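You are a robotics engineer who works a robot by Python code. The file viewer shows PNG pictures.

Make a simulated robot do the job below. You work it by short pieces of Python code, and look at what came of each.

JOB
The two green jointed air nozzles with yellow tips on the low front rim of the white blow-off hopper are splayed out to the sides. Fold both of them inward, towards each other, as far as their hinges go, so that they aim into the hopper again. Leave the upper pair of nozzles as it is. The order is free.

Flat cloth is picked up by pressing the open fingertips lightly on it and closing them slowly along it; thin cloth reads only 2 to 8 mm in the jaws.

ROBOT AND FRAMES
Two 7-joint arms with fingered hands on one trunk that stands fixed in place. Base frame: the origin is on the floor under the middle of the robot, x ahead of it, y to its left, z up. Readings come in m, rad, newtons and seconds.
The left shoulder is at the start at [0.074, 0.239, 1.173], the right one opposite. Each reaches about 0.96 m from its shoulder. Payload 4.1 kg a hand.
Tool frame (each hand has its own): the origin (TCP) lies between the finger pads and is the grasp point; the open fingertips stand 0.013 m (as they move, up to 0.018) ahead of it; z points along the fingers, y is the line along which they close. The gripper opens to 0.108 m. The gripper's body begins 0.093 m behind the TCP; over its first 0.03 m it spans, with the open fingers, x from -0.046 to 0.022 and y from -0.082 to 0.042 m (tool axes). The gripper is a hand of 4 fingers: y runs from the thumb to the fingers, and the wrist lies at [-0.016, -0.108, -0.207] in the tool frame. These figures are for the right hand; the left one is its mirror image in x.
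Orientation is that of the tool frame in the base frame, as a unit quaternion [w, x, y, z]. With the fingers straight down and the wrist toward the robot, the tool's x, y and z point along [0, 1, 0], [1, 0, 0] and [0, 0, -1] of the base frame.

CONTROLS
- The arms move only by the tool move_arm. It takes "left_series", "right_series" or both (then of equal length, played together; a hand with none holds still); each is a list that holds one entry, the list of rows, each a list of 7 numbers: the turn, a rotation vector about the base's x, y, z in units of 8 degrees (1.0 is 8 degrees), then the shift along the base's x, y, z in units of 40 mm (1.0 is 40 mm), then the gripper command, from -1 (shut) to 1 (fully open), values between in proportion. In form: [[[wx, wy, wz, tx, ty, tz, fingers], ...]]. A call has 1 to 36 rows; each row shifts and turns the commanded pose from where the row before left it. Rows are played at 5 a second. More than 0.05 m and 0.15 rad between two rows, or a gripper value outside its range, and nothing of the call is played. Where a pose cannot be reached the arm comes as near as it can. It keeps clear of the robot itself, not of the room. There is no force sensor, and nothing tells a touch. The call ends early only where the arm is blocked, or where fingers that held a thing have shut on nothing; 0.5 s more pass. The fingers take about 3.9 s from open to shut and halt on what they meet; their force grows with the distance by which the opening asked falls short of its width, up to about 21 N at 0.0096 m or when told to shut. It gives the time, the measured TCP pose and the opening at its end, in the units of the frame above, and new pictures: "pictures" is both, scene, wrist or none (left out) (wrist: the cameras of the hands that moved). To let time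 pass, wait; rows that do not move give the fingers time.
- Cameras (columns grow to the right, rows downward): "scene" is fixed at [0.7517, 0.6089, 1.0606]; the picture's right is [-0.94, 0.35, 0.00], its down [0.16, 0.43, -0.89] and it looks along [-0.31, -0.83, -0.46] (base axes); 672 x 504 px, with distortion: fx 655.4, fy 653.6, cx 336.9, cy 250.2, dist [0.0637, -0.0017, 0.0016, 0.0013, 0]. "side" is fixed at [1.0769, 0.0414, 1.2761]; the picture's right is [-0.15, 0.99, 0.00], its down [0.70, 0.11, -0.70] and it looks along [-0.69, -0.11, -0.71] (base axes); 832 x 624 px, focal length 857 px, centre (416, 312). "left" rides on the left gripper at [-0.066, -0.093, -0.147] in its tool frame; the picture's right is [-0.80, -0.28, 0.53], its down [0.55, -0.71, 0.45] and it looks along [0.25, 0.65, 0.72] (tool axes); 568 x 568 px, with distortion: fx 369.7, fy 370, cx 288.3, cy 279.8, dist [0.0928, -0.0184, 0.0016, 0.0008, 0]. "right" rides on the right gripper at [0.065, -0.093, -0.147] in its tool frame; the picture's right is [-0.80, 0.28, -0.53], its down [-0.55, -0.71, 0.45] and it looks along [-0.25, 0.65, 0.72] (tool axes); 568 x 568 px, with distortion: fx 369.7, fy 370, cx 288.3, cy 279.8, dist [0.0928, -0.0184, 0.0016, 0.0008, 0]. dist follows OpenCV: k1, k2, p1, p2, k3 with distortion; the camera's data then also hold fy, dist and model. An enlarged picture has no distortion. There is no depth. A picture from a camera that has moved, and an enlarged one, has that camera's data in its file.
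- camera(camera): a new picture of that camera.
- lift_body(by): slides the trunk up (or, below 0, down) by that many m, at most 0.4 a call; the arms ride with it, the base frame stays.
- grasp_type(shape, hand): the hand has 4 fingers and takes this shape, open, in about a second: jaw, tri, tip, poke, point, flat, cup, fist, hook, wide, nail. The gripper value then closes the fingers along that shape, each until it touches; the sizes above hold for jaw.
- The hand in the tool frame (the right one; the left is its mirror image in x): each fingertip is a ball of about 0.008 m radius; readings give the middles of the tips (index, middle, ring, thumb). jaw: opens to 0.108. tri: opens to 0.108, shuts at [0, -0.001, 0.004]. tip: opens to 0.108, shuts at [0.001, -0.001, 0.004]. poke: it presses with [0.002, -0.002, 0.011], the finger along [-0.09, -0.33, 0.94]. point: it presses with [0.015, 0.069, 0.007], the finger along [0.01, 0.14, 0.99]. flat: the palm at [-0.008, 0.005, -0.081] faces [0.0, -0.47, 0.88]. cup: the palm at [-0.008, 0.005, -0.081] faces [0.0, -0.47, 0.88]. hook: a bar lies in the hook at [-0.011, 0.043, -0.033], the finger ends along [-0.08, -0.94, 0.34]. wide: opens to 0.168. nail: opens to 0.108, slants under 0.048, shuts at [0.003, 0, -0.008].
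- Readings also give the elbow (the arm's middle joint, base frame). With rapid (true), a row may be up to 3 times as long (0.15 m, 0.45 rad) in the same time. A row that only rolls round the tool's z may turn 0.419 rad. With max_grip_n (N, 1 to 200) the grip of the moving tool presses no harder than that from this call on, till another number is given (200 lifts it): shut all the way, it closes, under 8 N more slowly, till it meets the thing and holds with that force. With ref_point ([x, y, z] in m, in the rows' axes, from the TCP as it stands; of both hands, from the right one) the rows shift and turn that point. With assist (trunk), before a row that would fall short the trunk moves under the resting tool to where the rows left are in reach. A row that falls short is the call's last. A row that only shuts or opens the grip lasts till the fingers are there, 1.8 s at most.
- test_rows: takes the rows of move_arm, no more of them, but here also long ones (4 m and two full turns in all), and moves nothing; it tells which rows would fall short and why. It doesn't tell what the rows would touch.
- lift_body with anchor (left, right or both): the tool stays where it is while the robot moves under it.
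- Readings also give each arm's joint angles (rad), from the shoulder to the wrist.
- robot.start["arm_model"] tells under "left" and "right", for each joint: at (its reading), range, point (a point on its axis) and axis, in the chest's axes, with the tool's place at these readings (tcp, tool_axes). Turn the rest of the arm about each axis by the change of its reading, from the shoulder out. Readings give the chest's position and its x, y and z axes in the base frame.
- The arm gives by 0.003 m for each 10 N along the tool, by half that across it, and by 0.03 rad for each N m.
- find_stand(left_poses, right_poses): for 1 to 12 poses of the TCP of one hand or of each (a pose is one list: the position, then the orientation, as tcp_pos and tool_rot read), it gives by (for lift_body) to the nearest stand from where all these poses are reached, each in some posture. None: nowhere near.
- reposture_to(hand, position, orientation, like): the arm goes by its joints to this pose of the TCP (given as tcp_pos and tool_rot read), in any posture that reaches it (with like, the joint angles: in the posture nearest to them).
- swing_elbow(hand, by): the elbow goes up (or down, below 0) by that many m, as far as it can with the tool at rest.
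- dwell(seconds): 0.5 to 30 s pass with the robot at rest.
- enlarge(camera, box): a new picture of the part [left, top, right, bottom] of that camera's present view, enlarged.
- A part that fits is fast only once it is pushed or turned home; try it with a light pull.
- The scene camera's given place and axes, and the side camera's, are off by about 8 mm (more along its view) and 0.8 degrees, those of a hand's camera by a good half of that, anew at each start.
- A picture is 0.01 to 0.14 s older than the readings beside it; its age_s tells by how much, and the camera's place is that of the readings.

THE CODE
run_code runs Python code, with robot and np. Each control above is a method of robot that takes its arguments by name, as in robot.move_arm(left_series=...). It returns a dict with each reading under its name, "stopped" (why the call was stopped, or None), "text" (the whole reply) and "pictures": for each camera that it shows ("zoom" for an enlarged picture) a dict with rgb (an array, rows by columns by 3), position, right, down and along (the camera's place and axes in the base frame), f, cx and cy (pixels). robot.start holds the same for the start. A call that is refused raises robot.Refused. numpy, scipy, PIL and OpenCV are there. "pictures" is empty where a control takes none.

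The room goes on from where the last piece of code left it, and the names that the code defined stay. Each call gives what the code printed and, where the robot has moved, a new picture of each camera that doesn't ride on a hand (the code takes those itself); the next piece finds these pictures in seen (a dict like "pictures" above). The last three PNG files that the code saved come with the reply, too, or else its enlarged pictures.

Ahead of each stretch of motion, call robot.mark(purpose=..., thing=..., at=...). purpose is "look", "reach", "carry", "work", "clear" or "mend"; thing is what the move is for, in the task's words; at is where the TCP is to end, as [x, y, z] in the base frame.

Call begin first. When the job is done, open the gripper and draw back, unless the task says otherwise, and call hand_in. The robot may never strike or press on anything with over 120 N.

Request:
begin()

```text
The code runs in /workdir/runs/start0.
time_s: 0.0
left_tcp_pos: [0.4712, 0.2206, 0.8746]
left_tool_rot: [-0.001, 0.707, 0.708, 0.0]
left_gripper_width: 0.1079
left_shape: jaw
left_fingertips: [[-0.0088, 0.0606, 0.0042], [0.0098, 0.0622, 0.0041], [0.0282, 0.0619, -0.0004], [0.0063, -0.0609, 0.0018]]
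left_joint angles: [0.188, 0.201, -0.302, 2.492, 0.01, -1.998, 0.41]
left_elbow: [0.1756, 0.3042, 0.8088]
right_tcp_pos: [0.5876, -0.296, 0.787]
right_tool_rot: [0.0, 0.708, 0.707, -0.001]
right_gripper_width: 0.1079
right_shape: jaw
right_fingertips: [[0.0091, 0.0615, 0.0045], [-0.0096, 0.0616, 0.0034], [-0.0284, 0.0631, 0.0006], [-0.0073, -0.0614, 0.0014]]
right_joint angles: [0.215, 0.403, -0.211, 2.047, 0.23, -1.525, 0.414]
right_elbow: [0.1858, -0.378, 0.8328]
trunk travel left (down, up): [-0.68, 0.26]
chest position: [0.0036, 0.0001, 1.1729]
chest axes: [[1.0, 0.0, -0.0028], [0.0, 1.0, 0.0004], [0.0028, -0.0004, 1.0]]
at 0 s; pictures: scene, side
```

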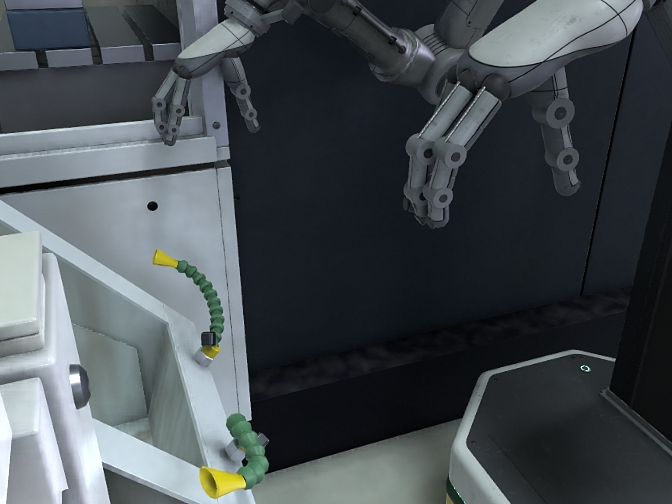

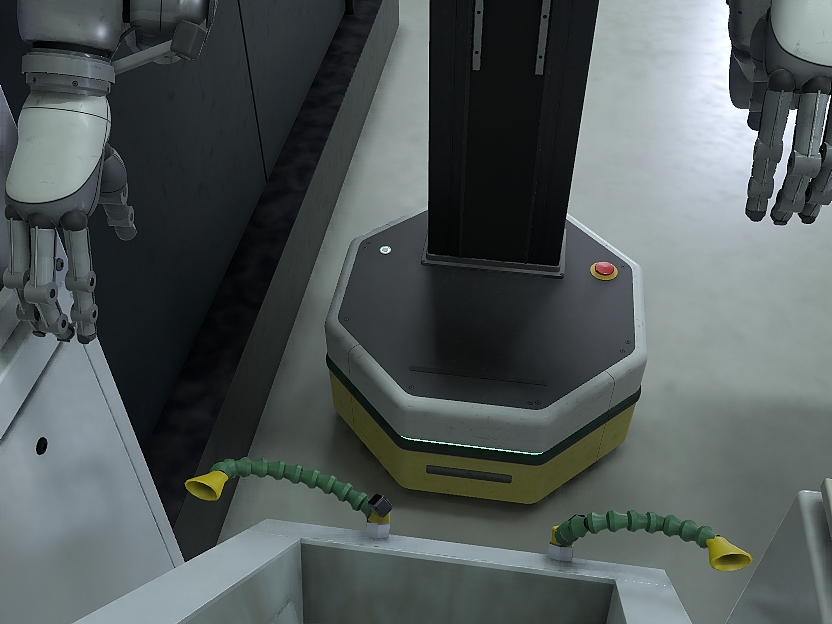

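```python
from PIL import Image
print(robot.start.keys())
print(robot.start["arm_model"])
P={}
for c in ['scene','side','left','right']:
    r=robot.camera(camera=c)
    P[c]=r['pictures'][c]
    print(c,{k:v for k,v in P[c].items() if k!='rgb'})
Image.fromarray(P['left']['rgb']).save('l.png')
Image.fromarray(P['right']['rgb']).save('r.png')
```

```text
dict_keys(['stopped', 'text', 'time_s', 'left_tcp_pos', 'left_tool_rot', 'left_gripper_width', 'left_shape', 'left_fingertips', 'left_joint angles', 'left_elbow', 'right_tcp_pos', 'right_tool_rot', 'right_gripper_width', 'right_shape', 'right_fingertips', 'right_joint angles', 'right_elbow', 'trunk travel left (down, up)', 'chest position', 'chest axes', 'pictures', 'arm_model'])
{'left': {'at': [0.18867, 0.20141, -0.30124, 2.49198, 0.01047, -1.99823, 0.41033], 'range': [[-1.15192, 2.96706], [-0.40143, 2.56563], [-2.56563, 2.56563], [0.03491, 2.51327], [-2.86234, 2.86234], [-2.00713, 2.00713], [-3.00197, 3.00197]], 'point': [[0.0667, 0.1661, 0.0004], [0.0708, 0.2396, 0.0008], [0.0925, 0.2619, -0.1098], [0.1727, 0.3032, -0.3641], [0.2433, 0.26, -0.2914], [0.3568, 0.2384, -0.0882], [0.3901, 0.2383, -0.1319]], 'axis': [[0.0008, -0.9555, -0.2952], [0.9818, -0.0553, 0.1819], [-0.1893, -0.1945, 0.9625], [-0.3084, -0.9188, -0.2463], [-0.4131, 0.3626, -0.8354], [-0.3174, -0.9171, -0.2411], [-0.6055, 0.0004, 0.7958]], 'slides': [False, False, False, False, False, False, False], 'tcp': [0.4659, 0.2221, -0.2946], 'tool_axes': [[0.0, 1.0, -0.0004], [1.0, 0.0, 0.0046], [0.0046, -0.0004, -1.0]]}, 'right': {'at': [0.2145, 0.40282, -0.21066, 2.04692, 0.23003, -1.52612, 0.41417], 'range': [[-1.15192, 2.96706], [-0.40143, 2.56563], [-2.56563, 2.56563], [0.03491, 2.51327], [-2.86234, 2.86234], [-2.00713, 2.00713], [-3.00197, 3.00197]], 'point':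 [[0.0667, -0.1652, 0.0005], [0.0713, -0.2387, 0.0011], [0.096, -0.283, -0.102], [0.1836, -0.3783, -0.3388], [0.2832, -0.3429, -0.3075], [0.4736, -0.3122, -0.1753], [0.5069, -0.3122, -0.2191]], 'axis': [[-0.0008, -0.9552, 0.2959], [-0.9765, -0.063, -0.206], [0.2142, -0.3856, -0.8974], [0.1817, -0.887, 0.4245], [0.7548, 0.4025, 0.5179], [0.3207, -0.9152, 0.244], [0.6053, -0.0001, -0.796]], 'slides': [False, False, False, False, False, False, False], 'tcp': [0.5827, -0.2961, -0.3818], 'tool_axes': [[-0.0005, 1.0, -0.0004], [1.0, 0.0005, 0.0044], [0.0044, -0.0004, -1.0]]}}
scene {'position': array([0.7517, 0.6089, 1.0606]), 'right': array([-0.9373,  0.3485,  0.    ]), 'down': array([ 0.1599,  0.43  , -0.8886]), 'along': array([-0.3097, -0.8329, -0.4588]), 'f': 655.4, 'cx': 336.9, 'cy': 250.2, 'fy': 653.6, 'dist': array([ 0.0637, -0.0017,  0.0016,  0.0013,  0.    ]), 'model': 'radial', 'age_s': 0.02}
side {'position': array([1.0769, 0.0414, 1.2761]), 'right': array([-0.1503,  0.9886,  0.    ]), 'down': array([ 0.7045,  0.1071, -0.7016]), 'along': array([-0.6937, -0.1054, -0.7126]), 'f': 857.2, 'cx': 416.0, 'cy': 312.0, 'age_s': 0.047}
left {'position': array([0.3787, 0.1565, 1.023 ]), 'right': array([-0.2848, -0.7984, -0.5305]), 'down': array([-0.7059,  0.5491, -0.4474]), 'along': array([ 0.6485,  0.2471, -0.72  ]), 'f': 369.7, 'cx': 288.3, 'cy': 279.8, 'fy': 370.0, 'dist': array([ 0.0928, -0.0184,  0.0016,  0.0008,  0.    ]), 'model': 'radial', 'age_s': 0.039}
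right {'position': array([ 0.4961, -0.2303,  0.9329]), 'right': array([ 0.2849, -0.7981,  0.5308]), 'down': array([-0.7062, -0.5492, -0.4468]), 'along': array([ 0.6482, -0.2476, -0.7202]), 'f': 369.7, 'cx': 288.3, 'cy': 279.8, 'fy': 370.0, 'dist': array([ 0.0928, -0.0184,  0.0016,  0.0008,  0.    ]), 'model': 'radial', 'age_s': 0.036}
at 0 s; pictures: l.png, r.png
```

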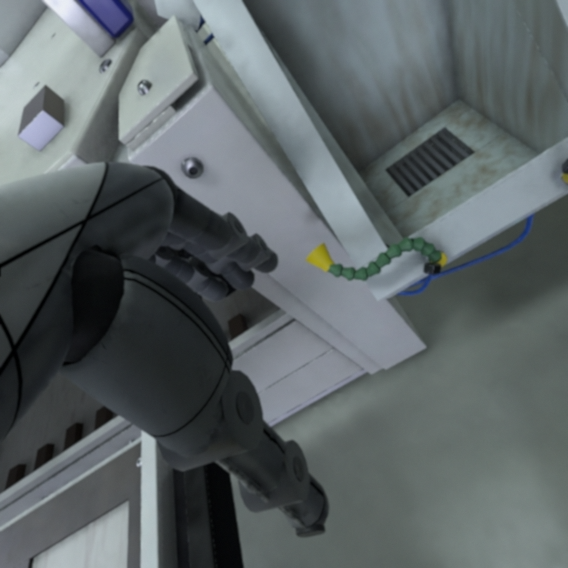

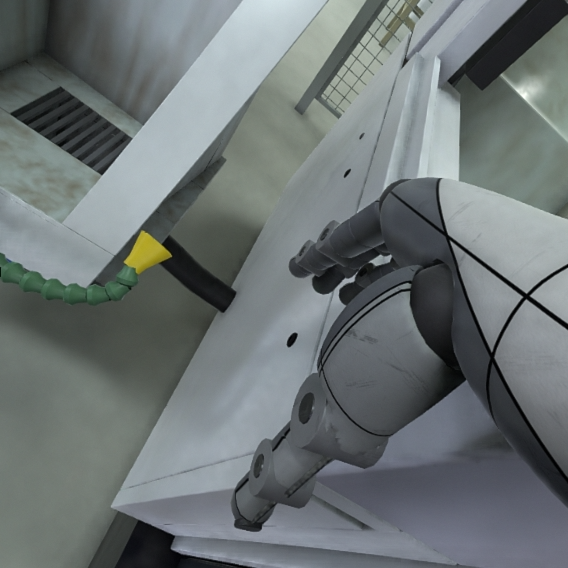

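```python
Z={}
def zoom(cam,box,name):
    r=robot.enlarge(camera=cam,box=box)
    z=r['pictures']['zoom']; Z[name]=z
    Image.fromarray(z['rgb']).save(name+'.png')
    print(name,z['rgb'].shape,{k:v for k,v in z.items() if k!='rgb'})
zoom('side',[170,400,420,590],'sR')
zoom('side',[520,440,770,624],'sL')
zoom('scene',[130,230,290,390],'cR')
```

```text
sR (624, 832, 3) {'position': array([1.0769, 0.0414, 1.2761]), 'right': array([-0.1503,  0.9886,  0.    ]), 'down': array([ 0.7045,  0.1071, -0.7016]), 'along': array([-0.6937, -0.1054, -0.7126]), 'f': 2815.3, 'cx': 813.4, 'cy': -289.0, 'age_s': 0.047}
sL (624, 832, 3) {'position': array([1.0769, 0.0414, 1.2761]), 'right': array([-0.1503,  0.9886,  0.    ]), 'down': array([ 0.7045,  0.1071, -0.7016]), 'along': array([-0.6937, -0.1054, -0.7126]), 'f': 2852.8, 'cx': -346.1, 'cy': -414.3, 'age_s': 0.047}
cR (506, 672, 3) {'position': array([0.7517, 0.6089, 1.0606]), 'right': array([-0.9373,  0.3485,  0.    ]), 'down': array([ 0.1599,  0.43  , -0.8886]), 'along': array([-0.3097, -0.8329, -0.4588]), 'f': 2072.0, 'cx': 735.3, 'cy': 64.0, 'age_s': 0.02}
at 0 s; pictures: sR.png, sL.png, cR.png
```

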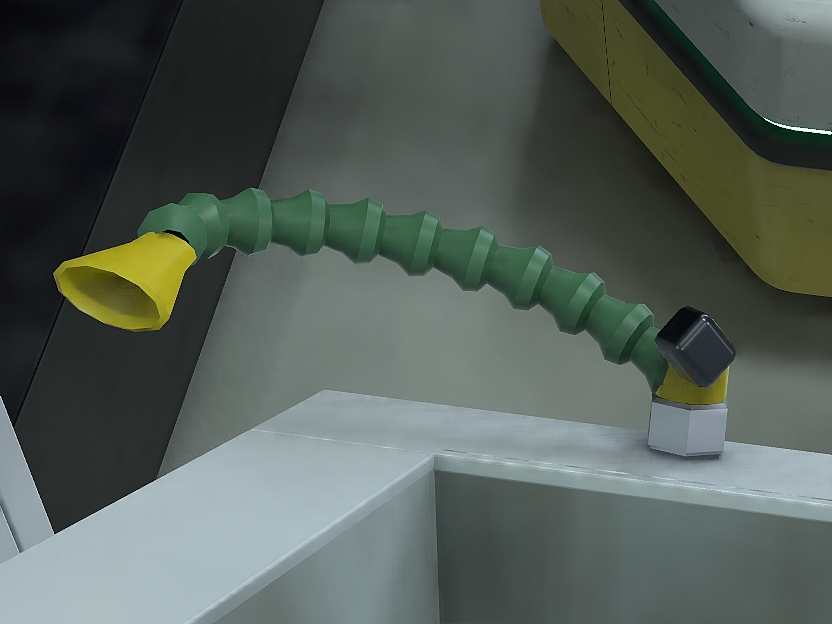

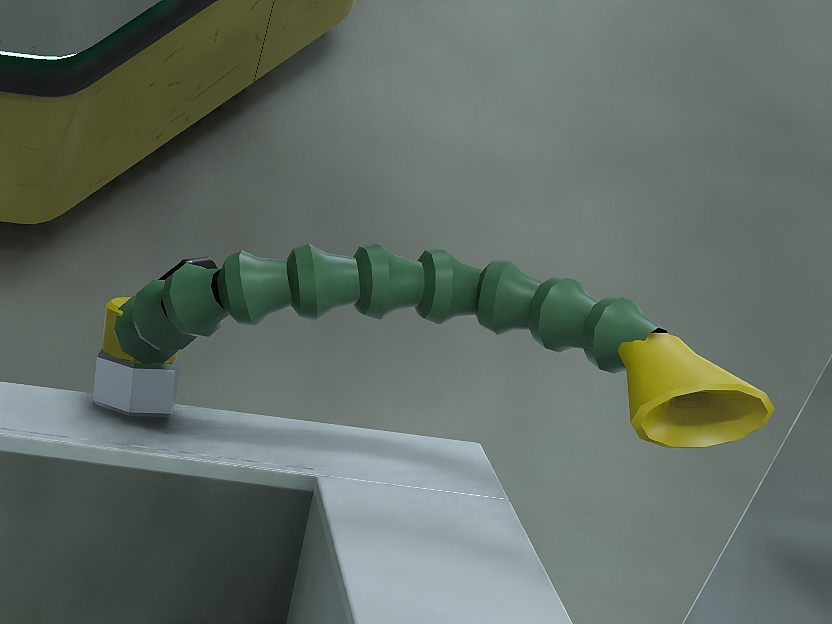

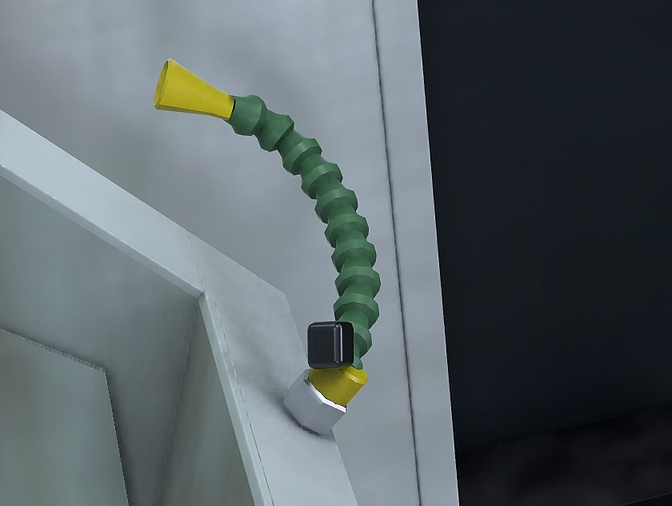

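```python
zoom('scene',[170,384,290,504],'cL')
zoom('left',[295,180,465,350],'lL')
zoom('right',[0,180,190,370],'rR')
```

```text
cL (506, 672, 3) {'position': array([0.7517, 0.6089, 1.0606]), 'right': array([-0.9373,  0.3485,  0.    ]), 'down': array([ 0.1599,  0.43  , -0.8886]), 'along': array([-0.3097, -0.8329, -0.4588]), 'f': 2796.3, 'cx': 789.0, 'cy': -568.3, 'age_s': 0.02}
lL (568, 568, 3) {'position': array([0.3787, 0.1565, 1.023 ]), 'right': array([-0.2848, -0.7984, -0.5305]), 'down': array([-0.7059,  0.5491, -0.4474]), 'along': array([ 0.6485,  0.2471, -0.72  ]), 'f': 1242.1, 'cx': -18.1, 'cy': 333.1, 'age_s': 0.039}
rR (568, 568, 3) {'position': array([ 0.4961, -0.2303,  0.9329]), 'right': array([ 0.2849, -0.7981,  0.5308]), 'down': array([-0.7062, -0.5492, -0.4468]), 'along': array([ 0.6482, -0.2476, -0.7202]), 'f': 1118.9, 'cx': 835.5, 'cy': 298.4, 'age_s': 0.036}
at 0 s; pictures: cL.png, lL.png, rR.png
```

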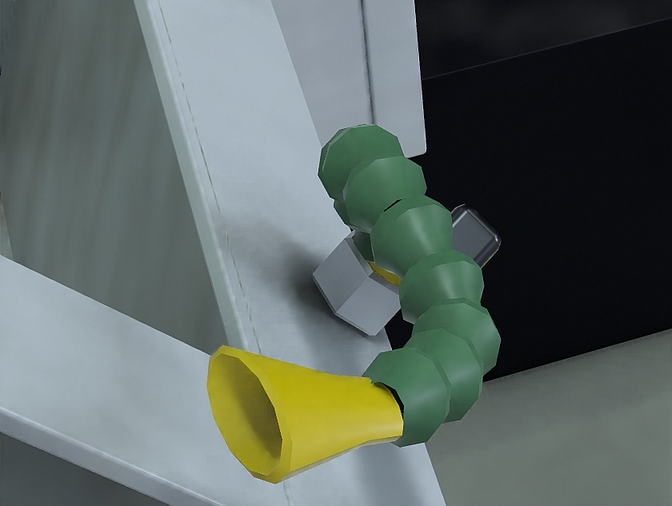

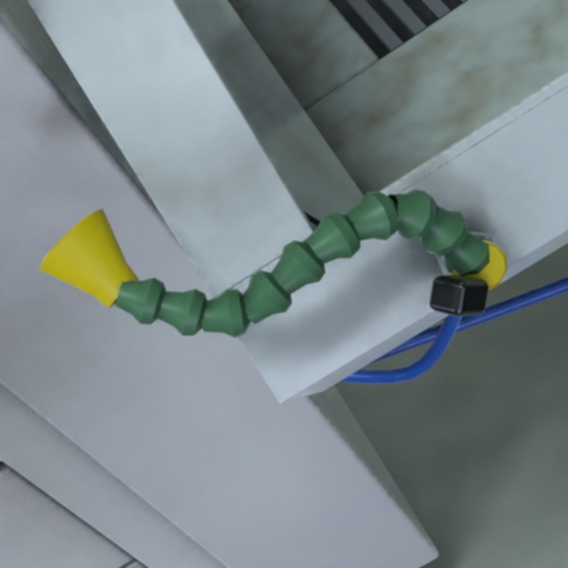

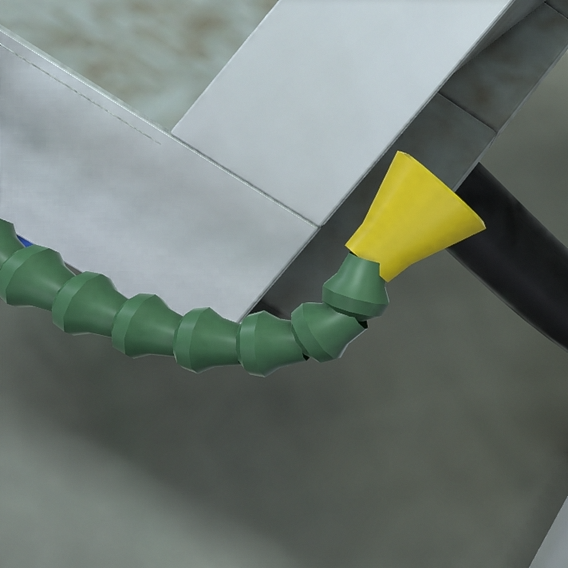

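```python
np.set_printoptions(precision=4,suppress=True,linewidth=150)
import cv2
def ray(z,uv):
    if 'dist' in z and z.get('dist') is not None:
        K=np.array([[z['f'],0,z['cx']],[0,z['fy'],z['cy']],[0,0,1]])
        x,y=cv2.undistortPoints(np.array([[uv]],float),K,np.array(z['dist']))[0,0]
    else:
        x=(uv[0]-z['cx'])/z['f']; y=(uv[1]-z['cy'])/z['f']
    d=z['right']*x+z['down']*y+z['along']
    return np.array(z['position']),d/np.linalg.norm(d)
def tri(obs):
    A=np.zeros((3,3));b=np.zeros(3);rs=[]
    for n,uv in obs.items():
        o,d=ray(Z[n],uv);M=np.eye(3)-np.outer(d,d);A+=M;b+=M@o;rs.append((o,M))
    p=np.linalg.solve(A,b)
    return p,[round(float(np.linalg.norm(M@(p-o))),4) for o,M in rs]
def proj(z,p):
    q=np.array(p)-z['position'];c=np.array([q@z['right'],q@z['down'],q@z['along']])
    return np.array([z['cx']+z['f']*c[0]/c[2],z['cy']+z['f']*c[1]/c[2]])
obs={
'Lmouth':dict(sL=(701,417),cL=(247,414),lL=(72,238)),
'Ltipbase':dict(sL=(650,345),cL=(390,408),lL=(122,291)),
'Lknob':dict(cL=(468,240),lL=(458,295),sL=(190,290)),
'Lhex':dict(sL=(135,385),cL=(358,283),lL=(470,260)),
'Lcorner':dict(sL=(481,443),lL=(281,403)),
'Lseam':dict(sL=(508,499),lL=(219,294)),
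'Rmouth':dict(sR=(108,297),cR=(163,85),rR=(443,188)),
'Rtipbase':dict(sR=(172,246),cR=(232,107),rR=(366,262)),
'Rinner':dict(sR=(433,455),cR=(203,293),rR=(171,132)),
'Rseam':dict(sR=(253,430),cR=(189,233),rR=(320,227)),
'Rcorner':dict(sR=(324,390),cR=(286,294),rR=(238,323)),
'Rknob':dict(sR=(696,346),cR=(330,344)),
'Rhex':dict(sR=(687,425),cR=(314,402)),
}
for k,o in obs.items(): print(k,*tri(o))
zoom('side',[345,480,415,550],'sRb')
zoom('scene',[180,320,240,380],'cRb')
zoom('left',[400,225,470,295],'lLb')
```

```text
Lmouth [0.7153 0.2301 0.6682] [0.0029, 0.0019, 0.0022]
Ltipbase [0.6891 0.2245 0.6545] [0.0028, 0.0019, 0.0018]
Lknob [0.6494 0.1211 0.5896] [0.0034, 0.003, 0.004]
Lhex [0.6719 0.1082 0.5727] [0.0041, 0.004, 0.0041]
Lcorner [0.6676 0.2049 0.557 ] [0.0026, 0.0026]
Lseam [0.7049 0.2008 0.5968] [0.0035, 0.0035]
Rmouth [ 0.7049 -0.2017  0.6478] [0.0012, 0.0044, 0.0036]
Rtipbase [ 0.6781 -0.196   0.6344] [0.002, 0.0048, 0.004]
Rinner [ 0.7057 -0.1211  0.5923] [0.002, 0.0043, 0.0037]
Rseam [ 0.7051 -0.1724  0.5908] [0.0025, 0.0041, 0.0033]
Rcorner [ 0.6724 -0.1661  0.5584] [0.0029, 0.0006, 0.003]
Rknob [ 0.6697 -0.053   0.6058] [0.0003, 0.0003]
Rhex [ 0.6783 -0.0548  0.5793] [0.0008, 0.0008]
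sRb (624, 832, 3) {'position': array([1.0769, 0.0414, 1.2761]), 'right': array([-0.1503,  0.9886,  0.    ]), 'down': array([ 0.7045,  0.1071, -0.7016]), 'along': array([-0.6937, -0.1054, -0.7126]), 'f': 7641.4, 'cx': 736.9, 'cy': -1497.6, 'age_s': 0.047}
cRb (506, 672, 3) {'position': array([0.7517, 0.6089, 1.0606]), 'right': array([-0.9373,  0.3485,  0.    ]), 'down': array([ 0.1599,  0.43  , -0.8886]), 'along': array([-0.3097, -0.8329, -0.4588]), 'f': 5529.0, 'cx': 1402.5, 'cy': -587.5, 'age_s': 0.02}
lLb (568, 568, 3) {'position': array([0.3787, 0.1565, 1.023 ]), 'right': array([-0.2848, -0.7984, -0.5305]), 'down': array([-0.7059,  0.5491, -0.4474]), 'along': array([ 0.6485,  0.2471, -0.72  ]), 'f': 3032.3, 'cx': -898.5, 'cy': 445.1, 'age_s': 0.039}
at 0 s; pictures: sRb.png, cRb.png, lLb.png
```

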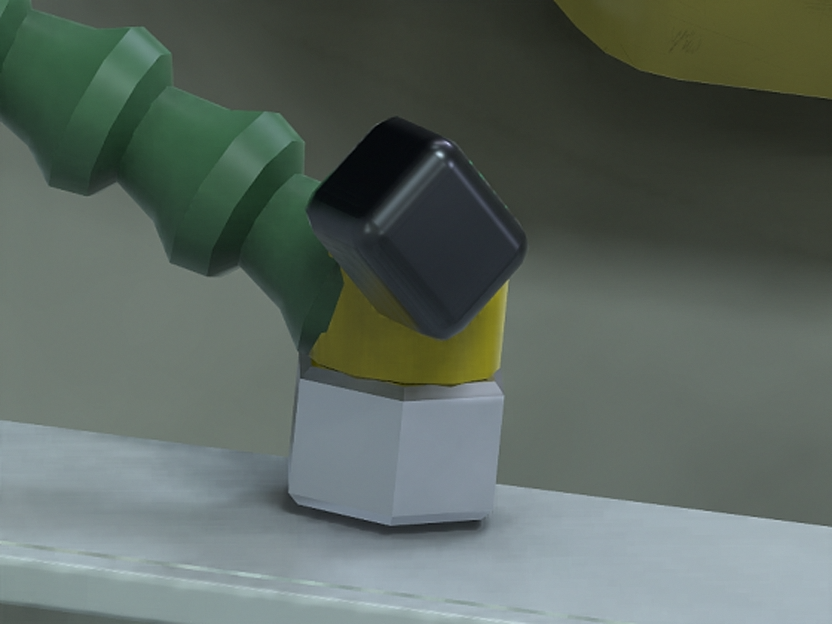

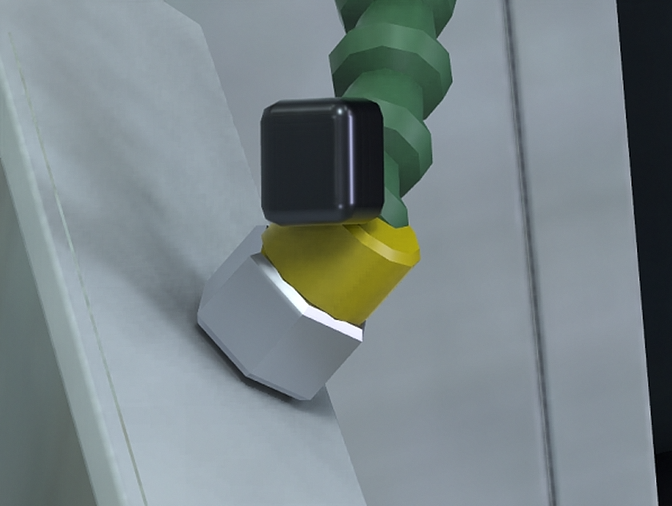

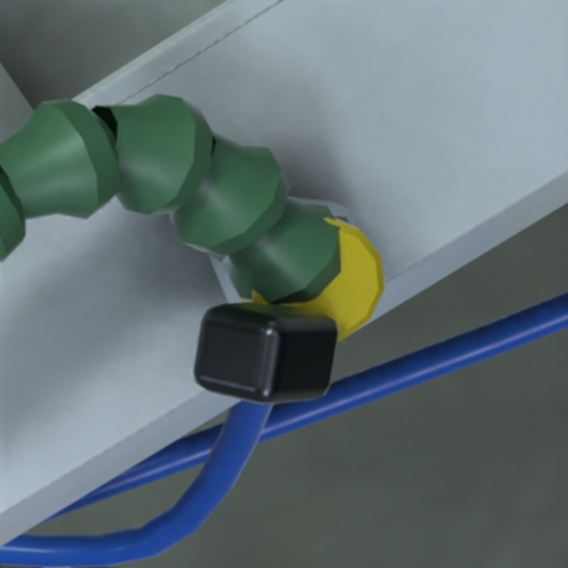

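```python
from scipy.spatial.transform import Rotation as Rot
from PIL import ImageDraw
def Rq(q): return Rot.from_quat([q[1],q[2],q[3],q[0]])
S=robot.start
def tipsW(r,h): return np.array(r[h+'_tcp_pos'])+Rq(r[h+'_tool_rot']).apply(np.array(r[h+'_fingertips']))
zoom('side',[0,200,200,350],'sFR')
zoom('side',[700,140,832,240],'sFL')
zoom('scene',[135,60,275,165],'cFR')
zoom('scene',[390,120,590,270],'cFL')
ims=[]
for n,h in [('sFR','right'),('sFL','left'),('cFR','right'),('cFL','left')]:
    im=Image.fromarray(np.clip((Z[n]['rgb']/255.)**0.7*255,0,255).astype('uint8'));d=ImageDraw.Draw(im)
    for p in tipsW(S,h):
        u,v=proj(Z[n],p);rr=0.008*Z[n]['f']/((p-Z[n]['position'])@Z[n]['along'])
        d.ellipse([u-rr,v-rr,u+rr,v+rr],outline='red');print(n,p,u,v,rr)
    ims.append(im)
ims[0].save('a.png');ims[1].save('b.png')
c=Image.new('RGB',(672,1012));c.paste(ims[2],(0,0));c.paste(ims[3],(0,506));c.save('c.png')
```

```text
sFR (624, 832, 3) {'position': array([1.0769, 0.0414, 1.2761]), 'right': array([-0.1503,  0.9886,  0.    ]), 'down': array([ 0.7045,  0.1071, -0.7016]), 'along': array([-0.6937, -0.1054, -0.7126]), 'f': 3566.0, 'cx': 1730.6, 'cy': 465.9, 'age_s': 0.047}
sFL (624, 832, 3) {'position': array([1.0769, 0.0414, 1.2761]), 'right': array([-0.1503,  0.9886,  0.    ]), 'down': array([ 0.7045,  0.1071, -0.7016]), 'along': array([-0.6937, -0.1054, -0.7126]), 'f': 5349.0, 'cx': -1763.8, 'cy': 1073.3, 'age_s': 0.047}
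cFR (506, 672, 3) {'position': array([0.7517, 0.6089, 1.0606]), 'right': array([-0.9373,  0.3485,  0.    ]), 'down': array([ 0.1599,  0.43  , -0.8886]), 'along': array([-0.3097, -0.8329, -0.4588]), 'f': 3161.8, 'cx': 969.0, 'cy': 916.0, 'age_s': 0.02}
cFL (506, 672, 3) {'position': array([0.7517, 0.6089, 1.0606]), 'right': array([-0.9373,  0.3485,  0.    ]), 'down': array([ 0.1599,  0.43  , -0.8886]), 'along': array([-0.3097, -0.8329, -0.4588]), 'f': 2206.9, 'cx': -174.8, 'cy': 438.6, 'age_s': 0.02}
sFR [ 0.6491 -0.287   0.7824] 371.6441141002142 517.1999813448782 41.75744694829375
sFR [ 0.6492 -0.3057  0.7835] 277.4712708541538 502.8382704896665 41.689340444895265
sFR [ 0.6507 -0.3245  0.7864] 177.0726713683373 487.4772942074353 41.75379052293395
sFR [ 0.5262 -0.3032  0.7857] 532.7517509416559 90.55056020791108 37.15489923243939
sFL [0.5318 0.2119 0.8703] 299.5380990994902 405.628559233258 65.90143987563133
sFL [0.5334 0.2305 0.8704] 459.83637222695666 427.3326930889398 66.22175684703278
sFL [0.5331 0.2489 0.875 ] 629.0539035047066 410.4170331116892 66.7321637007629
sFL [0.4103 0.2268 0.8729] 312.8800862309256 -149.15216254955408 58.60237454771209
cFR [ 0.6491 -0.287   0.7824] 214.65926248460914 376.8235695279807 27.93106876685773
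cFR [ 0.6492 -0.3057  0.7835] 204.35590863249877 354.61874463551896 27.47495337972037
cFR [ 0.6507 -0.3245  0.7864] 188.88246830580601 327.93083362380685 27.066196251107215
cFR [ 0.5262 -0.3032  0.7857] 616.649000782539 307.27348221783143 26.467789288751803
cFL [0.5318 0.2119 0.8703] 132.79472310308887 271.63011797505783 36.3217397640734
cFL [0.5334 0.2305 0.8704] 166.80155458670123 304.15293438279775 37.561056901363386
cFL [0.5331 0.2489 0.875 ] 212.55881141338045 317.7137622001734 38.99610982460374
cFL [0.4103 0.2268 0.8729] 633.596721618803 213.22123541687648 34.61182199576353
at 0 s; pictures: a.png, b.png, c.png
```

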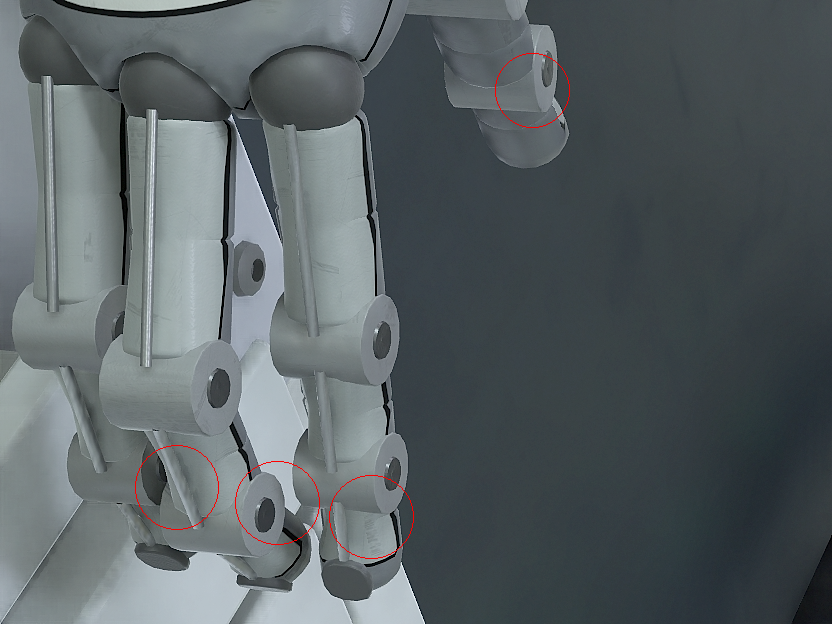

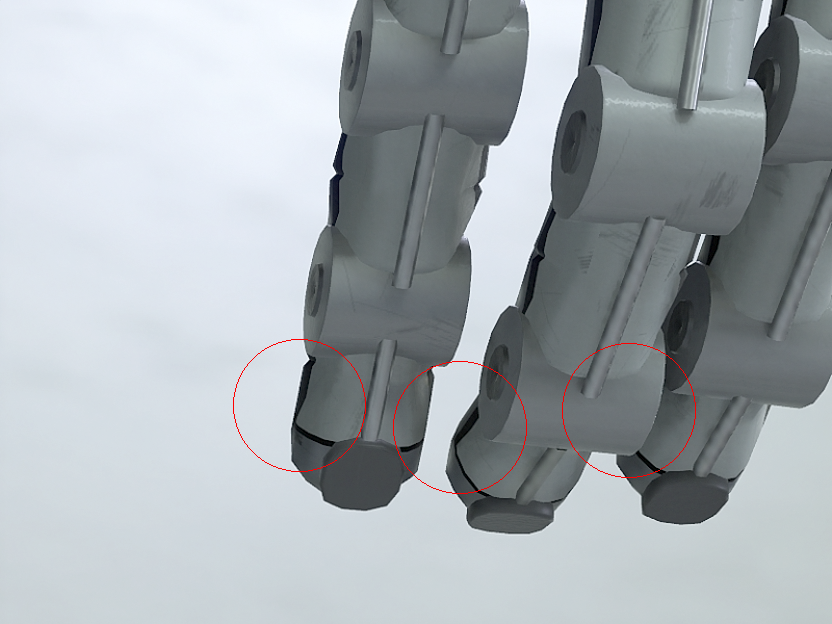

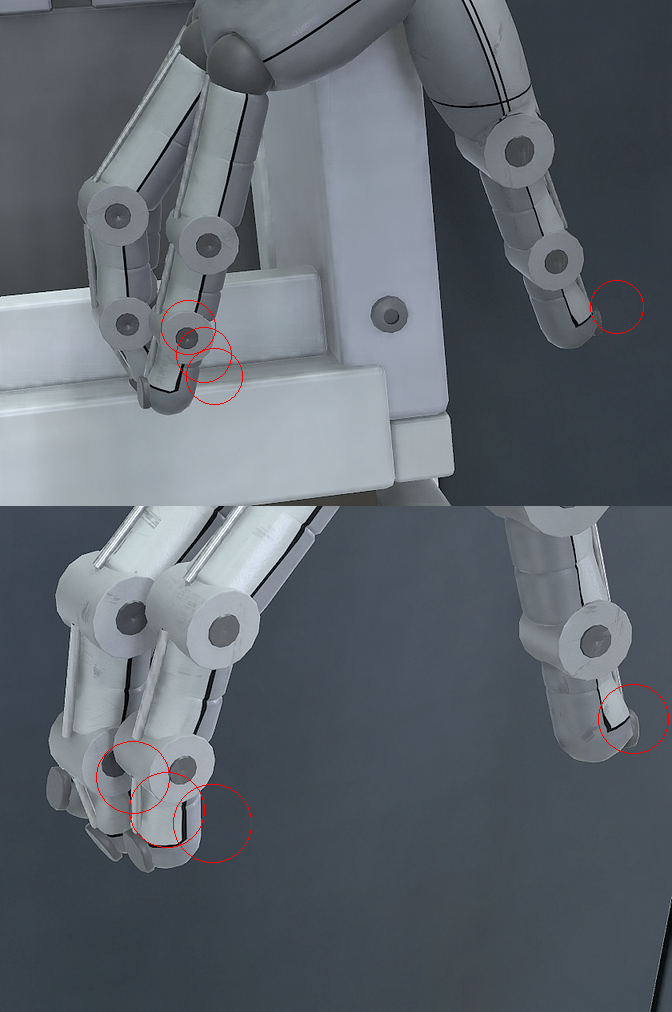

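```python
from scipy.optimize import least_squares
camof=lambda n:{'s':'side','c':'scene','l':'left','r':'right'}[n[0]]
Rb=dict(sR=[(172,235),(200,225),(252,220),(312,222),(368,230),(424,243),(479,258),(531,277),(580,303),(628,333)],
 rR=[(356,297),(318,333),(256,343),(196,340),(135,325),(77,303),(22,277)],
 cR=[(249,115),(275,132),(301,156),(322,181),(336,205),(346,230),(354,256),(358,283),(356,311),(350,340)])
Lb=dict(sL=[(612,334),(556,313),(497,297),(435,286),(373,281),(305,281),(241,287),(192,298),(163,313),(148,328)],
 lL=[(150,301),(192,312),(235,312),(269,292),(304,262),(340,235),(379,215),(416,214),(444,232),(467,254)],
 cL=[(408,396),(440,375),(458,340),(442,290),(412,235),(385,195),(361,163)])
for s,B in (('R',Rb),('L',Lb)):
    for i in range(10): obs[f'{s}b{i+1}']={n:v[i] for n,v in B.items() if i<len(v)}
obs['Lknob'].pop('sL',None);obs['Lhex'].pop('lL',None)
tR=tipsW(S,'right');tL=tipsW(S,'left')
known=[('sFR',tR[0],(362,555)),('sFR',tR[1],(272,545)),('sFR',tR[3],(528,131)),('sFL',tL[0],(357,432)),('sFL',tL[1],(513,460)),('sFL',tL[2],(682,443)),
('cFR',tR[0],(171,388)),('cFR',tR[3],(570,323)),('cFL',tL[2],(164,329)),('cFL',tL[3],(598,222))]
cams=['side','scene','left','right']
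def corr(z,c):
    R=Rot.from_rotvec(c[3:]);z=dict(z);z['position']=z['position']+c[:3]
    for k in('right','down','along'):z[k]=R.apply(z[k])
    return z
names=list(obs)
def res(x):
    C={c:x[6*i:6*i+6] for i,c in enumerate(cams)};r=[]
    for c in cams:
        s=1 if c in('side','scene') else .55
        r+=list(C[c][:3]/(0.006*s))+list(C[c][3:]/(0.009*s))
    ZZ={n:corr(z,C[camof(n)]) for n,z in Z.items()}
    def e(n,p,uv,sig):
        z=ZZ[n];return list((proj(z,p)-uv)/z['f']*((p-z['position'])@z['along'])/sig)
    for n,p,uv in known:r+=e(n,p,uv,0.0012)
    for i,k in enumerate(names):
        for n,uv in obs[k].items(): r+=e(n,x[24+3*i:27+3*i],uv,0.0007)
    return np.array(r)
x0=np.concatenate([np.zeros(24)]+[tri(obs[k])[0] for k in names])
sol=least_squares(res,x0,loss='soft_l1')
C={c:sol.x[6*i:6*i+6] for i,c in enumerate(cams)};print(C,np.sqrt(np.mean(sol.fun**2)))
PT={k:sol.x[24+3*i:27+3*i] for i,k in enumerate(names)}
for k,v in PT.items():print(k,v)
```

```text
{'side': array([-0.0084, -0.0003, -0.0062, -0.0076,  0.0064, -0.    ]), 'scene': array([-0.0029,  0.0006,  0.0031, -0.001 , -0.003 , -0.0124]), 'left': array([-0.0001, -0.0025, -0.0024, -0.0014,  0.0007,  0.0027]), 'right': array([ 0.0023, -0.    , -0.0003,  0.0032,  0.0029,  0.0006])} 0.9859453029709646
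Lmouth [0.7084 0.2258 0.6694]
Ltipbase [0.6823 0.2203 0.6558]
Lknob [0.6417 0.1185 0.5937]
Lhex [0.666  0.1057 0.5775]
Lcorner [0.6611 0.1992 0.5632]
Lseam [0.6981 0.1954 0.602 ]
Rmouth [ 0.6968 -0.2018  0.6541]
Rtipbase [ 0.6706 -0.1962  0.6407]
Rinner [ 0.6983 -0.1226  0.5984]
Rseam [ 0.6973 -0.1729  0.5975]
Rcorner [ 0.6655 -0.1657  0.5667]
Rknob [ 0.6589 -0.0579  0.6054]
Rhex [ 0.6674 -0.0599  0.5788]
Rb1 [ 0.6633 -0.1994  0.6341]
Rb2 [ 0.6531 -0.1965  0.6248]
Rb3 [ 0.6447 -0.185   0.6175]
Rb4 [ 0.6391 -0.1709  0.6114]
Rb5 [ 0.6363 -0.1559  0.607 ]
Rb6 [ 0.6355 -0.1404  0.6031]
Rb7 [ 0.6358 -0.1248  0.5995]
Rb8 [ 0.6381 -0.1093  0.5966]
Rb9 [ 0.6423 -0.0945  0.5932]
Rb10 [ 0.6481 -0.0798  0.5902]
Lb1 [0.6766 0.2133 0.6494]
Lb2 [0.6676 0.2024 0.6411]
Lb3 [0.661  0.1893 0.6353]
Lb4 [0.6602 0.1744 0.6353]
Lb5 [0.6622 0.1582 0.6369]
Lb6 [0.6642 0.1419 0.6354]
Lb7 [0.6657 0.1262 0.6315]
Lb8 [0.664  0.1151 0.6211]
Lb9 [0.6604 0.1096 0.6064]
Lb10 [0.6564 0.1068 0.5915]
at 0 s; pictures: none, as the robot has not moved
```

```python
ZC=lambda n:corr(Z[n],C[camof(n)])
def planeN(n,a,b):
    z=ZC(n);_,d1=ray(z,a);_,d2=ray(z,b);v=np.cross(d1,d2);return v/np.linalg.norm(v)
# slope direction from the side rim edges
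Ns=[planeN('cR',(189,233),(0,111)),planeN('rR',(320,227),(512,0)),planeN('sR',(253,430),(0,563))]
print('side rim outer edge',np.linalg.svd(np.array(Ns))[2][-1])
Ns=[planeN('cR',(203,293),(0,166)),planeN('rR',(171,132),(278,0)),planeN('sR',(433,455),(185,624))]
print('side rim inner edge',np.linalg.svd(np.array(Ns))[2][-1])
Ns=[planeN('sRb',(403,402),(394,520)),planeN('cRb',(303,316),(246,373)),planeN('cRb',(258,265),(199,320))]
print('hex axis',np.linalg.svd(np.array(Ns))[2][-1])
# knob edges
E={'a':[planeN('sRb',(312,194),(383,123)),planeN('sRb',(455,335),(522,262))],
'b':[planeN('sRb',(455,148),(522,230)),planeN('sRb',(310,222),(376,309))],
'c':[planeN('sRb',(402,119),(445,139)),planeN('sRb',(385,316),(435,337))]}
F={'v':[planeN('cRb',(261,115),(262,210)),planeN('cRb',(383,112),(384,205))],'h':[planeN('cRb',(275,100),(335,98)),planeN('cRb',(275,225),(335,223))]}
for k in E:
    for j in F:
        u,s,vt=np.linalg.svd(np.array(E[k]+F[j]));print(k,j,vt[-1],s)
n=np.array([-1,0,1])/2**.5
for th in (40,45,50,55,60): print(th,Rot.from_rotvec(-n*np.radians(th)).as_matrix().T.round(2).tolist())
```

```text
side rim outer edge [-0.692   0.1047 -0.7142]
side rim inner edge [-0.6934  0.092  -0.7147]
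hex axis [-0.7896 -0.0427  0.6122]
a v [-0.0111 -0.4468 -0.8946] [1.5921 1.2101 0.0325]
a h [ 0.8    -0.5657 -0.2002] [1.9179 0.5667 0.0242]
b v [ 0.173   0.536  -0.8263] [1.8715 0.7047 0.0274]
b h [-0.7282 -0.4903 -0.4788] [1.416  1.4123 0.0136]
c v [-0.2015 -0.9584  0.2023] [1.9135 0.581  0.0301]
c h [-0.5243 -0.6552 -0.5439] [1.666  1.1061 0.0327]
40 [[0.88, -0.45, -0.12], [0.45, 0.77, 0.45], [-0.12, -0.45, 0.88]]
45 [[0.85, -0.5, -0.15], [0.5, 0.71, 0.5], [-0.15, -0.5, 0.85]]
50 [[0.82, -0.54, -0.18], [0.54, 0.64, 0.54], [-0.18, -0.54, 0.82]]
55 [[0.79, -0.58, -0.21], [0.58, 0.57, 0.58], [-0.21, -0.58, 0.79]]
60 [[0.75, -0.61, -0.25], [0.61, 0.5, 0.61], [-0.25, -0.61, 0.75]]
at 0 s; pictures: none, as the robot has not moved
```

```python
zoom('scene',[215,420,280,470],'cLb')
zoom('side',[535,505,600,570],'sLb')
def gc(n,poly):
    im=Z[n]['rgb'].copy();m=np.zeros(im.shape[:2],'uint8');cv2.fillPoly(m,[np.array(poly)],1)
    k=np.ones((15,15),'uint8');M=np.full(m.shape,cv2.GC_BGD,'uint8');M[cv2.dilate(m,k)>0]=cv2.GC_PR_BGD;M[m>0]=cv2.GC_PR_FGD;M[cv2.erode(m,k)>0]=cv2.GC_FGD
    cv2.grabCut(im,M,None,np.zeros((1,65)),np.zeros((1,65)),4,cv2.GC_INIT_WITH_MASK)
    c=max(cv2.findContours((M&1).astype('uint8'),cv2.RETR_EXTERNAL,cv2.CHAIN_APPROX_NONE)[0],key=len)[:,0]
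    return c
sil={'sRb':gc('sRb',[(392,116),(445,138),(470,160),(527,235),(522,262),(448,339),(380,312),(307,222),(308,200)]),
'cRb':gc('cRb',[(262,110),(275,100),(345,97),(380,102),(384,212),(345,224),(272,226),(262,215)]),
'lLb':gc('lLb',[(215,305),(280,306),(335,320),(332,385),(322,398),(262,404),(205,390),(194,370),(202,318)])}
ang=np.radians(np.arange(0,360,5));D=np.c_[np.cos(ang),np.sin(ang)]
sg=np.array([[a,b,c] for a in(-1,1) for b in(-1,1) for c in(-1,1)])
def boxres(n,c,rv,h,r):
    z=ZC(n);pts=np.array([proj(z,p) for p in c+Rot.from_rotvec(rv).apply(sg*h)]);s=z['f']/((c-z['position'])@z['along'])
    e=((pts@D.T).max(0)+r*s-(sil[n]@D.T).max(0))/s*1000
    return e-D@np.linalg.lstsq(D,e,rcond=None)[0]
f=lambda x:np.r_[boxres('sRb',PT['Rknob'],x[:3],x[6:9],x[9]),boxres('cRb',PT['Rknob'],x[:3],x[6:9],x[9]),boxres('lLb',PT['Lknob'],x[3:6],x[6:9],x[9])]
s=least_squares(f,np.r_[-n*.88,n*.88,.005,.005,.007,.002],x_scale=[1]*6+[.01]*4)
print(s.x,np.sqrt(np.mean(s.fun**2)))
for v in (s.x[:3],s.x[3:6]):print(v/np.linalg.norm(v),np.degrees(np.linalg.norm(v)))
```

```text
cLb (506, 672, 3) {'position': array([0.7517, 0.6089, 1.0606]), 'right': array([-0.9373,  0.3485,  0.    ]), 'down': array([ 0.1599,  0.43  , -0.8886]), 'along': array([-0.3097, -0.8329, -0.4588]), 'f': 6713.8, 'cx': 1246.1, 'cy': -1731.9, 'age_s': 0.02}
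sLb (624, 832, 3) {'position': array([1.0769, 0.0414, 1.2761]), 'right': array([-0.1503,  0.9886,  0.    ]), 'down': array([ 0.7045,  0.1071, -0.7016]), 'along': array([-0.6937, -0.1054, -0.7126]), 'f': 8229.2, 'cx': -1038.4, 'cy': -1852.8, 'age_s': 0.047}
[ 0.6152  0.0071 -0.6218 -0.7111  0.1263  0.5536  0.0042  0.0036  0.0056  0.0033] 0.1112634266166925
[ 0.7033  0.0081 -0.7108] 50.11961673023982
[-0.7815  0.1388  0.6083] 52.1380889983113
at 0 s; pictures: cLb.png, sLb.png
```

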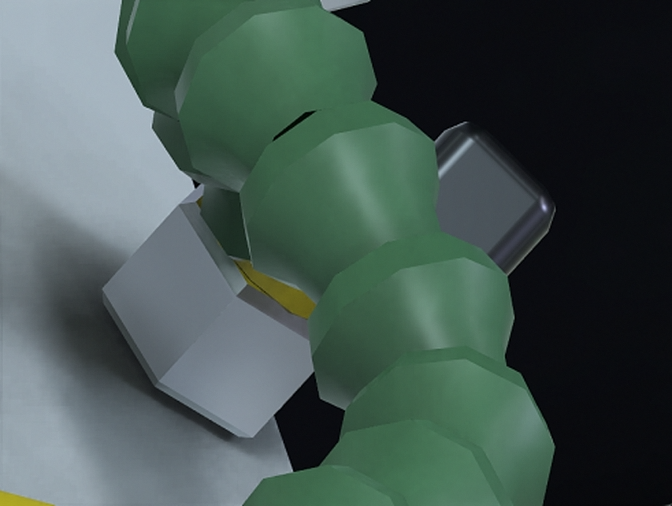

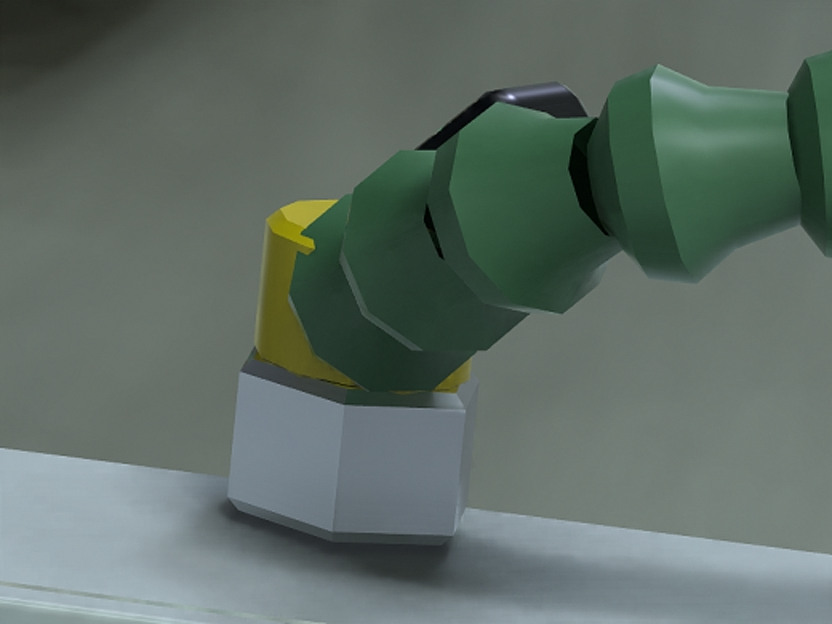

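```python
for c,k in (('side','s0'),('scene','c0'),('left','l0'),('right','r0')):Z[k]=P[c]
def tric(obs):
    A=np.zeros((3,3));b=np.zeros(3);rs=[]
    for n_,uv in obs.items():
        o,d=ray(ZC(n_),uv);M=np.eye(3)-np.outer(d,d);A+=M;b+=M@o;rs.append((o,M))
    p=np.linalg.solve(A,b)
    return p,[round(float(np.linalg.norm(M@(p-o))),4) for o,M in rs]
HR=tric(dict(sRb=(397,447),cRb=(281,313)));HL=tric(dict(sLb=(352,455),cLb=(220,310)));print(HR,HL)
H={'R':HR[0],'L':HL[0]}
n=np.array([-1,0,1])/2**.5;u=np.array([1,0,1])/2**.5;Y=np.array([0,1.,0])
def pol(s,p):
    q=p-H[s];return np.array([np.hypot(q@u,q@Y),np.degrees(np.arctan2(q@Y,q@u)),q@n])
for k,v in PT.items():print(k,pol(k[0],v))
print('screw',tric(dict(c0=(79,385),l0=(192,167))))
print('hole',tric(dict(c0=(152,206),s0=(41,445),r0=(292,340))))
print('Lmach corner',tric(dict(c0=(53,254),l0=(210,88),s0=(801,491))))
print('Lmach plate',tric(dict(c0=(39,232),l0=(197,79),s0=(826,479))))
print('Rmach corner',tric(dict(c0=(229,166),s0=(97,337))))
```

```text
(array([ 0.6674, -0.0596,  0.5787]), [0.0008, 0.0008]) (array([0.6655, 0.1058, 0.5773]), [0.0002, 0.0002])
Lmouth [ 0.1533 51.4708  0.0348]
Ltipbase [ 0.1329 59.4996  0.0436]
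Lknob [  0.0137 112.4867   0.0284]
Lhex [  0.0005 -19.3237  -0.0002]
Lcorner [ 0.0942 97.9478 -0.0068]
Lseam [ 0.0983 65.6399 -0.0056]
Rmouth [  0.1603 -62.4782   0.0326]
Rtipbase [  0.1442 -71.3747   0.0416]
Rinner [  0.0724 -60.4847  -0.0079]
Rseam [  0.1184 -73.1197  -0.0079]
Rcorner [  0.1065 -95.3426  -0.0071]
Rknob [0.0129 7.4862 0.0249]
Rhex [  0.0003 -89.5215   0.    ]
Rb1 [  0.1445 -75.489    0.042 ]
Rb2 [  0.1388 -80.6934   0.0427]
Rb3 [  0.1259 -84.8423   0.0434]
Rb4 [  0.1114 -88.4359   0.0431]
Rb5 [  0.0963 -91.1962   0.042 ]
Rb6 [  0.081  -93.7958   0.0398]
Rb7 [  0.0657 -96.7812   0.037 ]
Rb8 [  0.0504 -99.3103   0.0334]
Rb9 [   0.0357 -102.1619    0.028 ]
Rb10 [   0.021  -105.5467    0.0218]
Lb1 [ 0.1226 61.2904  0.0432]
Lb2 [ 0.1073 64.2118  0.0437]
Lb3 [ 0.0917 65.5885  0.0442]
Lb4 [ 0.078  61.4313  0.0447]
Lb5 [ 0.0658 52.7132  0.0444]
Lb6 [ 0.054  41.8359  0.042 ]
Lb7 [ 0.0436 27.9111  0.0382]
Lb8 [ 0.0313 17.1951  0.032 ]
Lb9 [ 0.0174 12.3415  0.0241]
Lb10 [ 0.0038 15.1254  0.0165]
screw (array([0.7789, 0.2789, 0.8262]), [0.0015, 0.0015])
hole (array([ 0.6804, -0.348 ,  0.666 ]), [0.0008, 0.0018, 0.0023])
Lmach corner (array([0.7827, 0.2054, 0.874 ]), [0.0006, 0.0008, 0.0007])
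Lmach plate (array([0.7858, 0.2108, 0.89  ]), [0.0021, 0.0025, 0.0014])
Rmach corner (array([ 0.5713, -0.3333,  0.7102]), [0.0133, 0.0133])
at 0 s; pictures: none, as the robot has not moved
```

```python
R0=Rot.from_matrix(np.array([[0,1,0],[1,0,0],[0,0,-1.]]).T)
def cyl(s,r,a,h): a=np.radians(a);return H[s]+r*(np.cos(a)*u+np.sin(a)*Y)+h*n
cmd={h:(np.array(S[h+'_tcp_pos']),Rq(S[h+'_tool_rot'])) for h in('left','right')}
def mkrows(p0,R_,poses,g=1.):
    rows=[]
    for p,R in poses:
        rows.append([float(v) for v in np.r_[(R*R_.inv()).as_rotvec()/np.radians(8),(p-p0)/.04,g]]);p0,R_=p,R
    return rows
ease=lambda t:t*t*(3-2*t)
def bez(Ps,N):
    t=np.linspace(0,1,400)[:,None];c=(1-t)**3*Ps[0]+3*(1-t)**2*t*Ps[1]+3*(1-t)*t*t*Ps[2]+t**3*Ps[3]
    s=np.r_[0,np.cumsum(np.linalg.norm(np.diff(c,axis=0),axis=1))];s/=s[-1]
    e=ease(np.arange(1,N+1)/N);return np.array([np.interp(e,s,c[:,i]) for i in range(3)]).T,e
def slerp(A,B,t):return Rot.from_rotvec((B*A.inv()).as_rotvec()*t)*A
RR=Rot.from_rotvec([0,-np.radians(30),0])*R0
tipR=np.array([.015,.068,-.001])
preR=cyl('R',.118,-102,.032)
print(preR,preR-RR.apply(tipR))
robot.mark(purpose='reach',thing='right green air nozzle on the low front rim',at=[float(v) for v in preR-RR.apply(tipR)])
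r=robot.grasp_type(shape='point',hand='right');print(r['text'])
tipR=np.array(r['right_fingertips'][0])
p0,Q0=cmd['right'];t0=p0+Q0.apply(tipR)
pts,e=bez([t0,t0+[-.025,.07,-.03],preR+.09*n,preR],14)
appR=[(p-slerp(Q0,RR,min(1,x/.85)).apply(tipR),slerp(Q0,RR,min(1,x/.85))) for p,x in zip(pts,e)]
sw=[(cyl('R',.118,a,.032)-RR.apply(tipR),RR) for a in np.linspace(-102,-25,12)[1:]]
print(pts)
print(robot.test_rows(right_series=[mkrows(p0,Q0,appR+sw)])['text'])
```

```text
[ 0.6275 -0.175   0.584 ] [ 0.5691 -0.19    0.5492]
time_s: 1.6
left_tcp_pos: [0.4712, 0.2206, 0.8749]
left_tool_rot: [-0.001, 0.707, 0.708, 0.0]
left_gripper_width: 0.1079
left_shape: jaw
left_fingertips: [[-0.0088, 0.0606, 0.0042], [0.0098, 0.0622, 0.0041], [0.0282, 0.0619, -0.0004], [0.0063, -0.0609, 0.0018]]
left_joint angles: [0.19, 0.201, -0.3, 2.492, 0.01, -2.0, 0.41]
left_elbow: [0.1759, 0.3032, 0.809]
right_tcp_pos: [0.5874, -0.296, 0.7871]
right_tool_rot: [0.0, 0.708, 0.707, -0.001]
right_gripper_width: 0.0002
right_shape: point
right_fingertips: [[0.0148, 0.0701, -0.0009], [-0.0111, -0.009, -0.0544], [-0.0264, -0.0105, -0.0643], [0.0105, 0.0354, -0.0291]]
right_joint angles: [0.215, 0.403, -0.211, 2.047, 0.23, -1.527, 0.414]
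right_elbow: [0.1858, -0.378, 0.8328]
trunk travel left (down, up): [-0.68, 0.26]
chest position: [0.0035, 0.0001, 1.1729]
chest axes: [[1.0, 0.0, -0.0027], [0.0, 1.0, 0.0004], [0.0027, -0.0004, 1.0]]
[[ 0.6565 -0.2781  0.7863]
 [ 0.6529 -0.2693  0.7817]
 [ 0.6468 -0.257   0.7733]
 [ 0.6386 -0.2429  0.7607]
 [ 0.6289 -0.2285  0.744 ]
 [ 0.619  -0.215   0.7238]
 [ 0.6101 -0.203   0.7008]
 [ 0.6037 -0.1928  0.6762]
 [ 0.6012 -0.185   0.6513]
 [ 0.6035 -0.1796  0.628 ]
 [ 0.61   -0.1766  0.6087]
 [ 0.6182 -0.1753  0.5948]
 [ 0.6249 -0.175   0.5867]
 [ 0.6275 -0.175   0.584 ]]
every row is in reach
right fingertips at the last pose, as now bent (base frame): [[0.719, -0.11, 0.678], [0.624, -0.136, 0.686], [0.617, -0.152, 0.692], [0.674, -0.114, 0.685]]
at 2 s; pictures: scene, side
```

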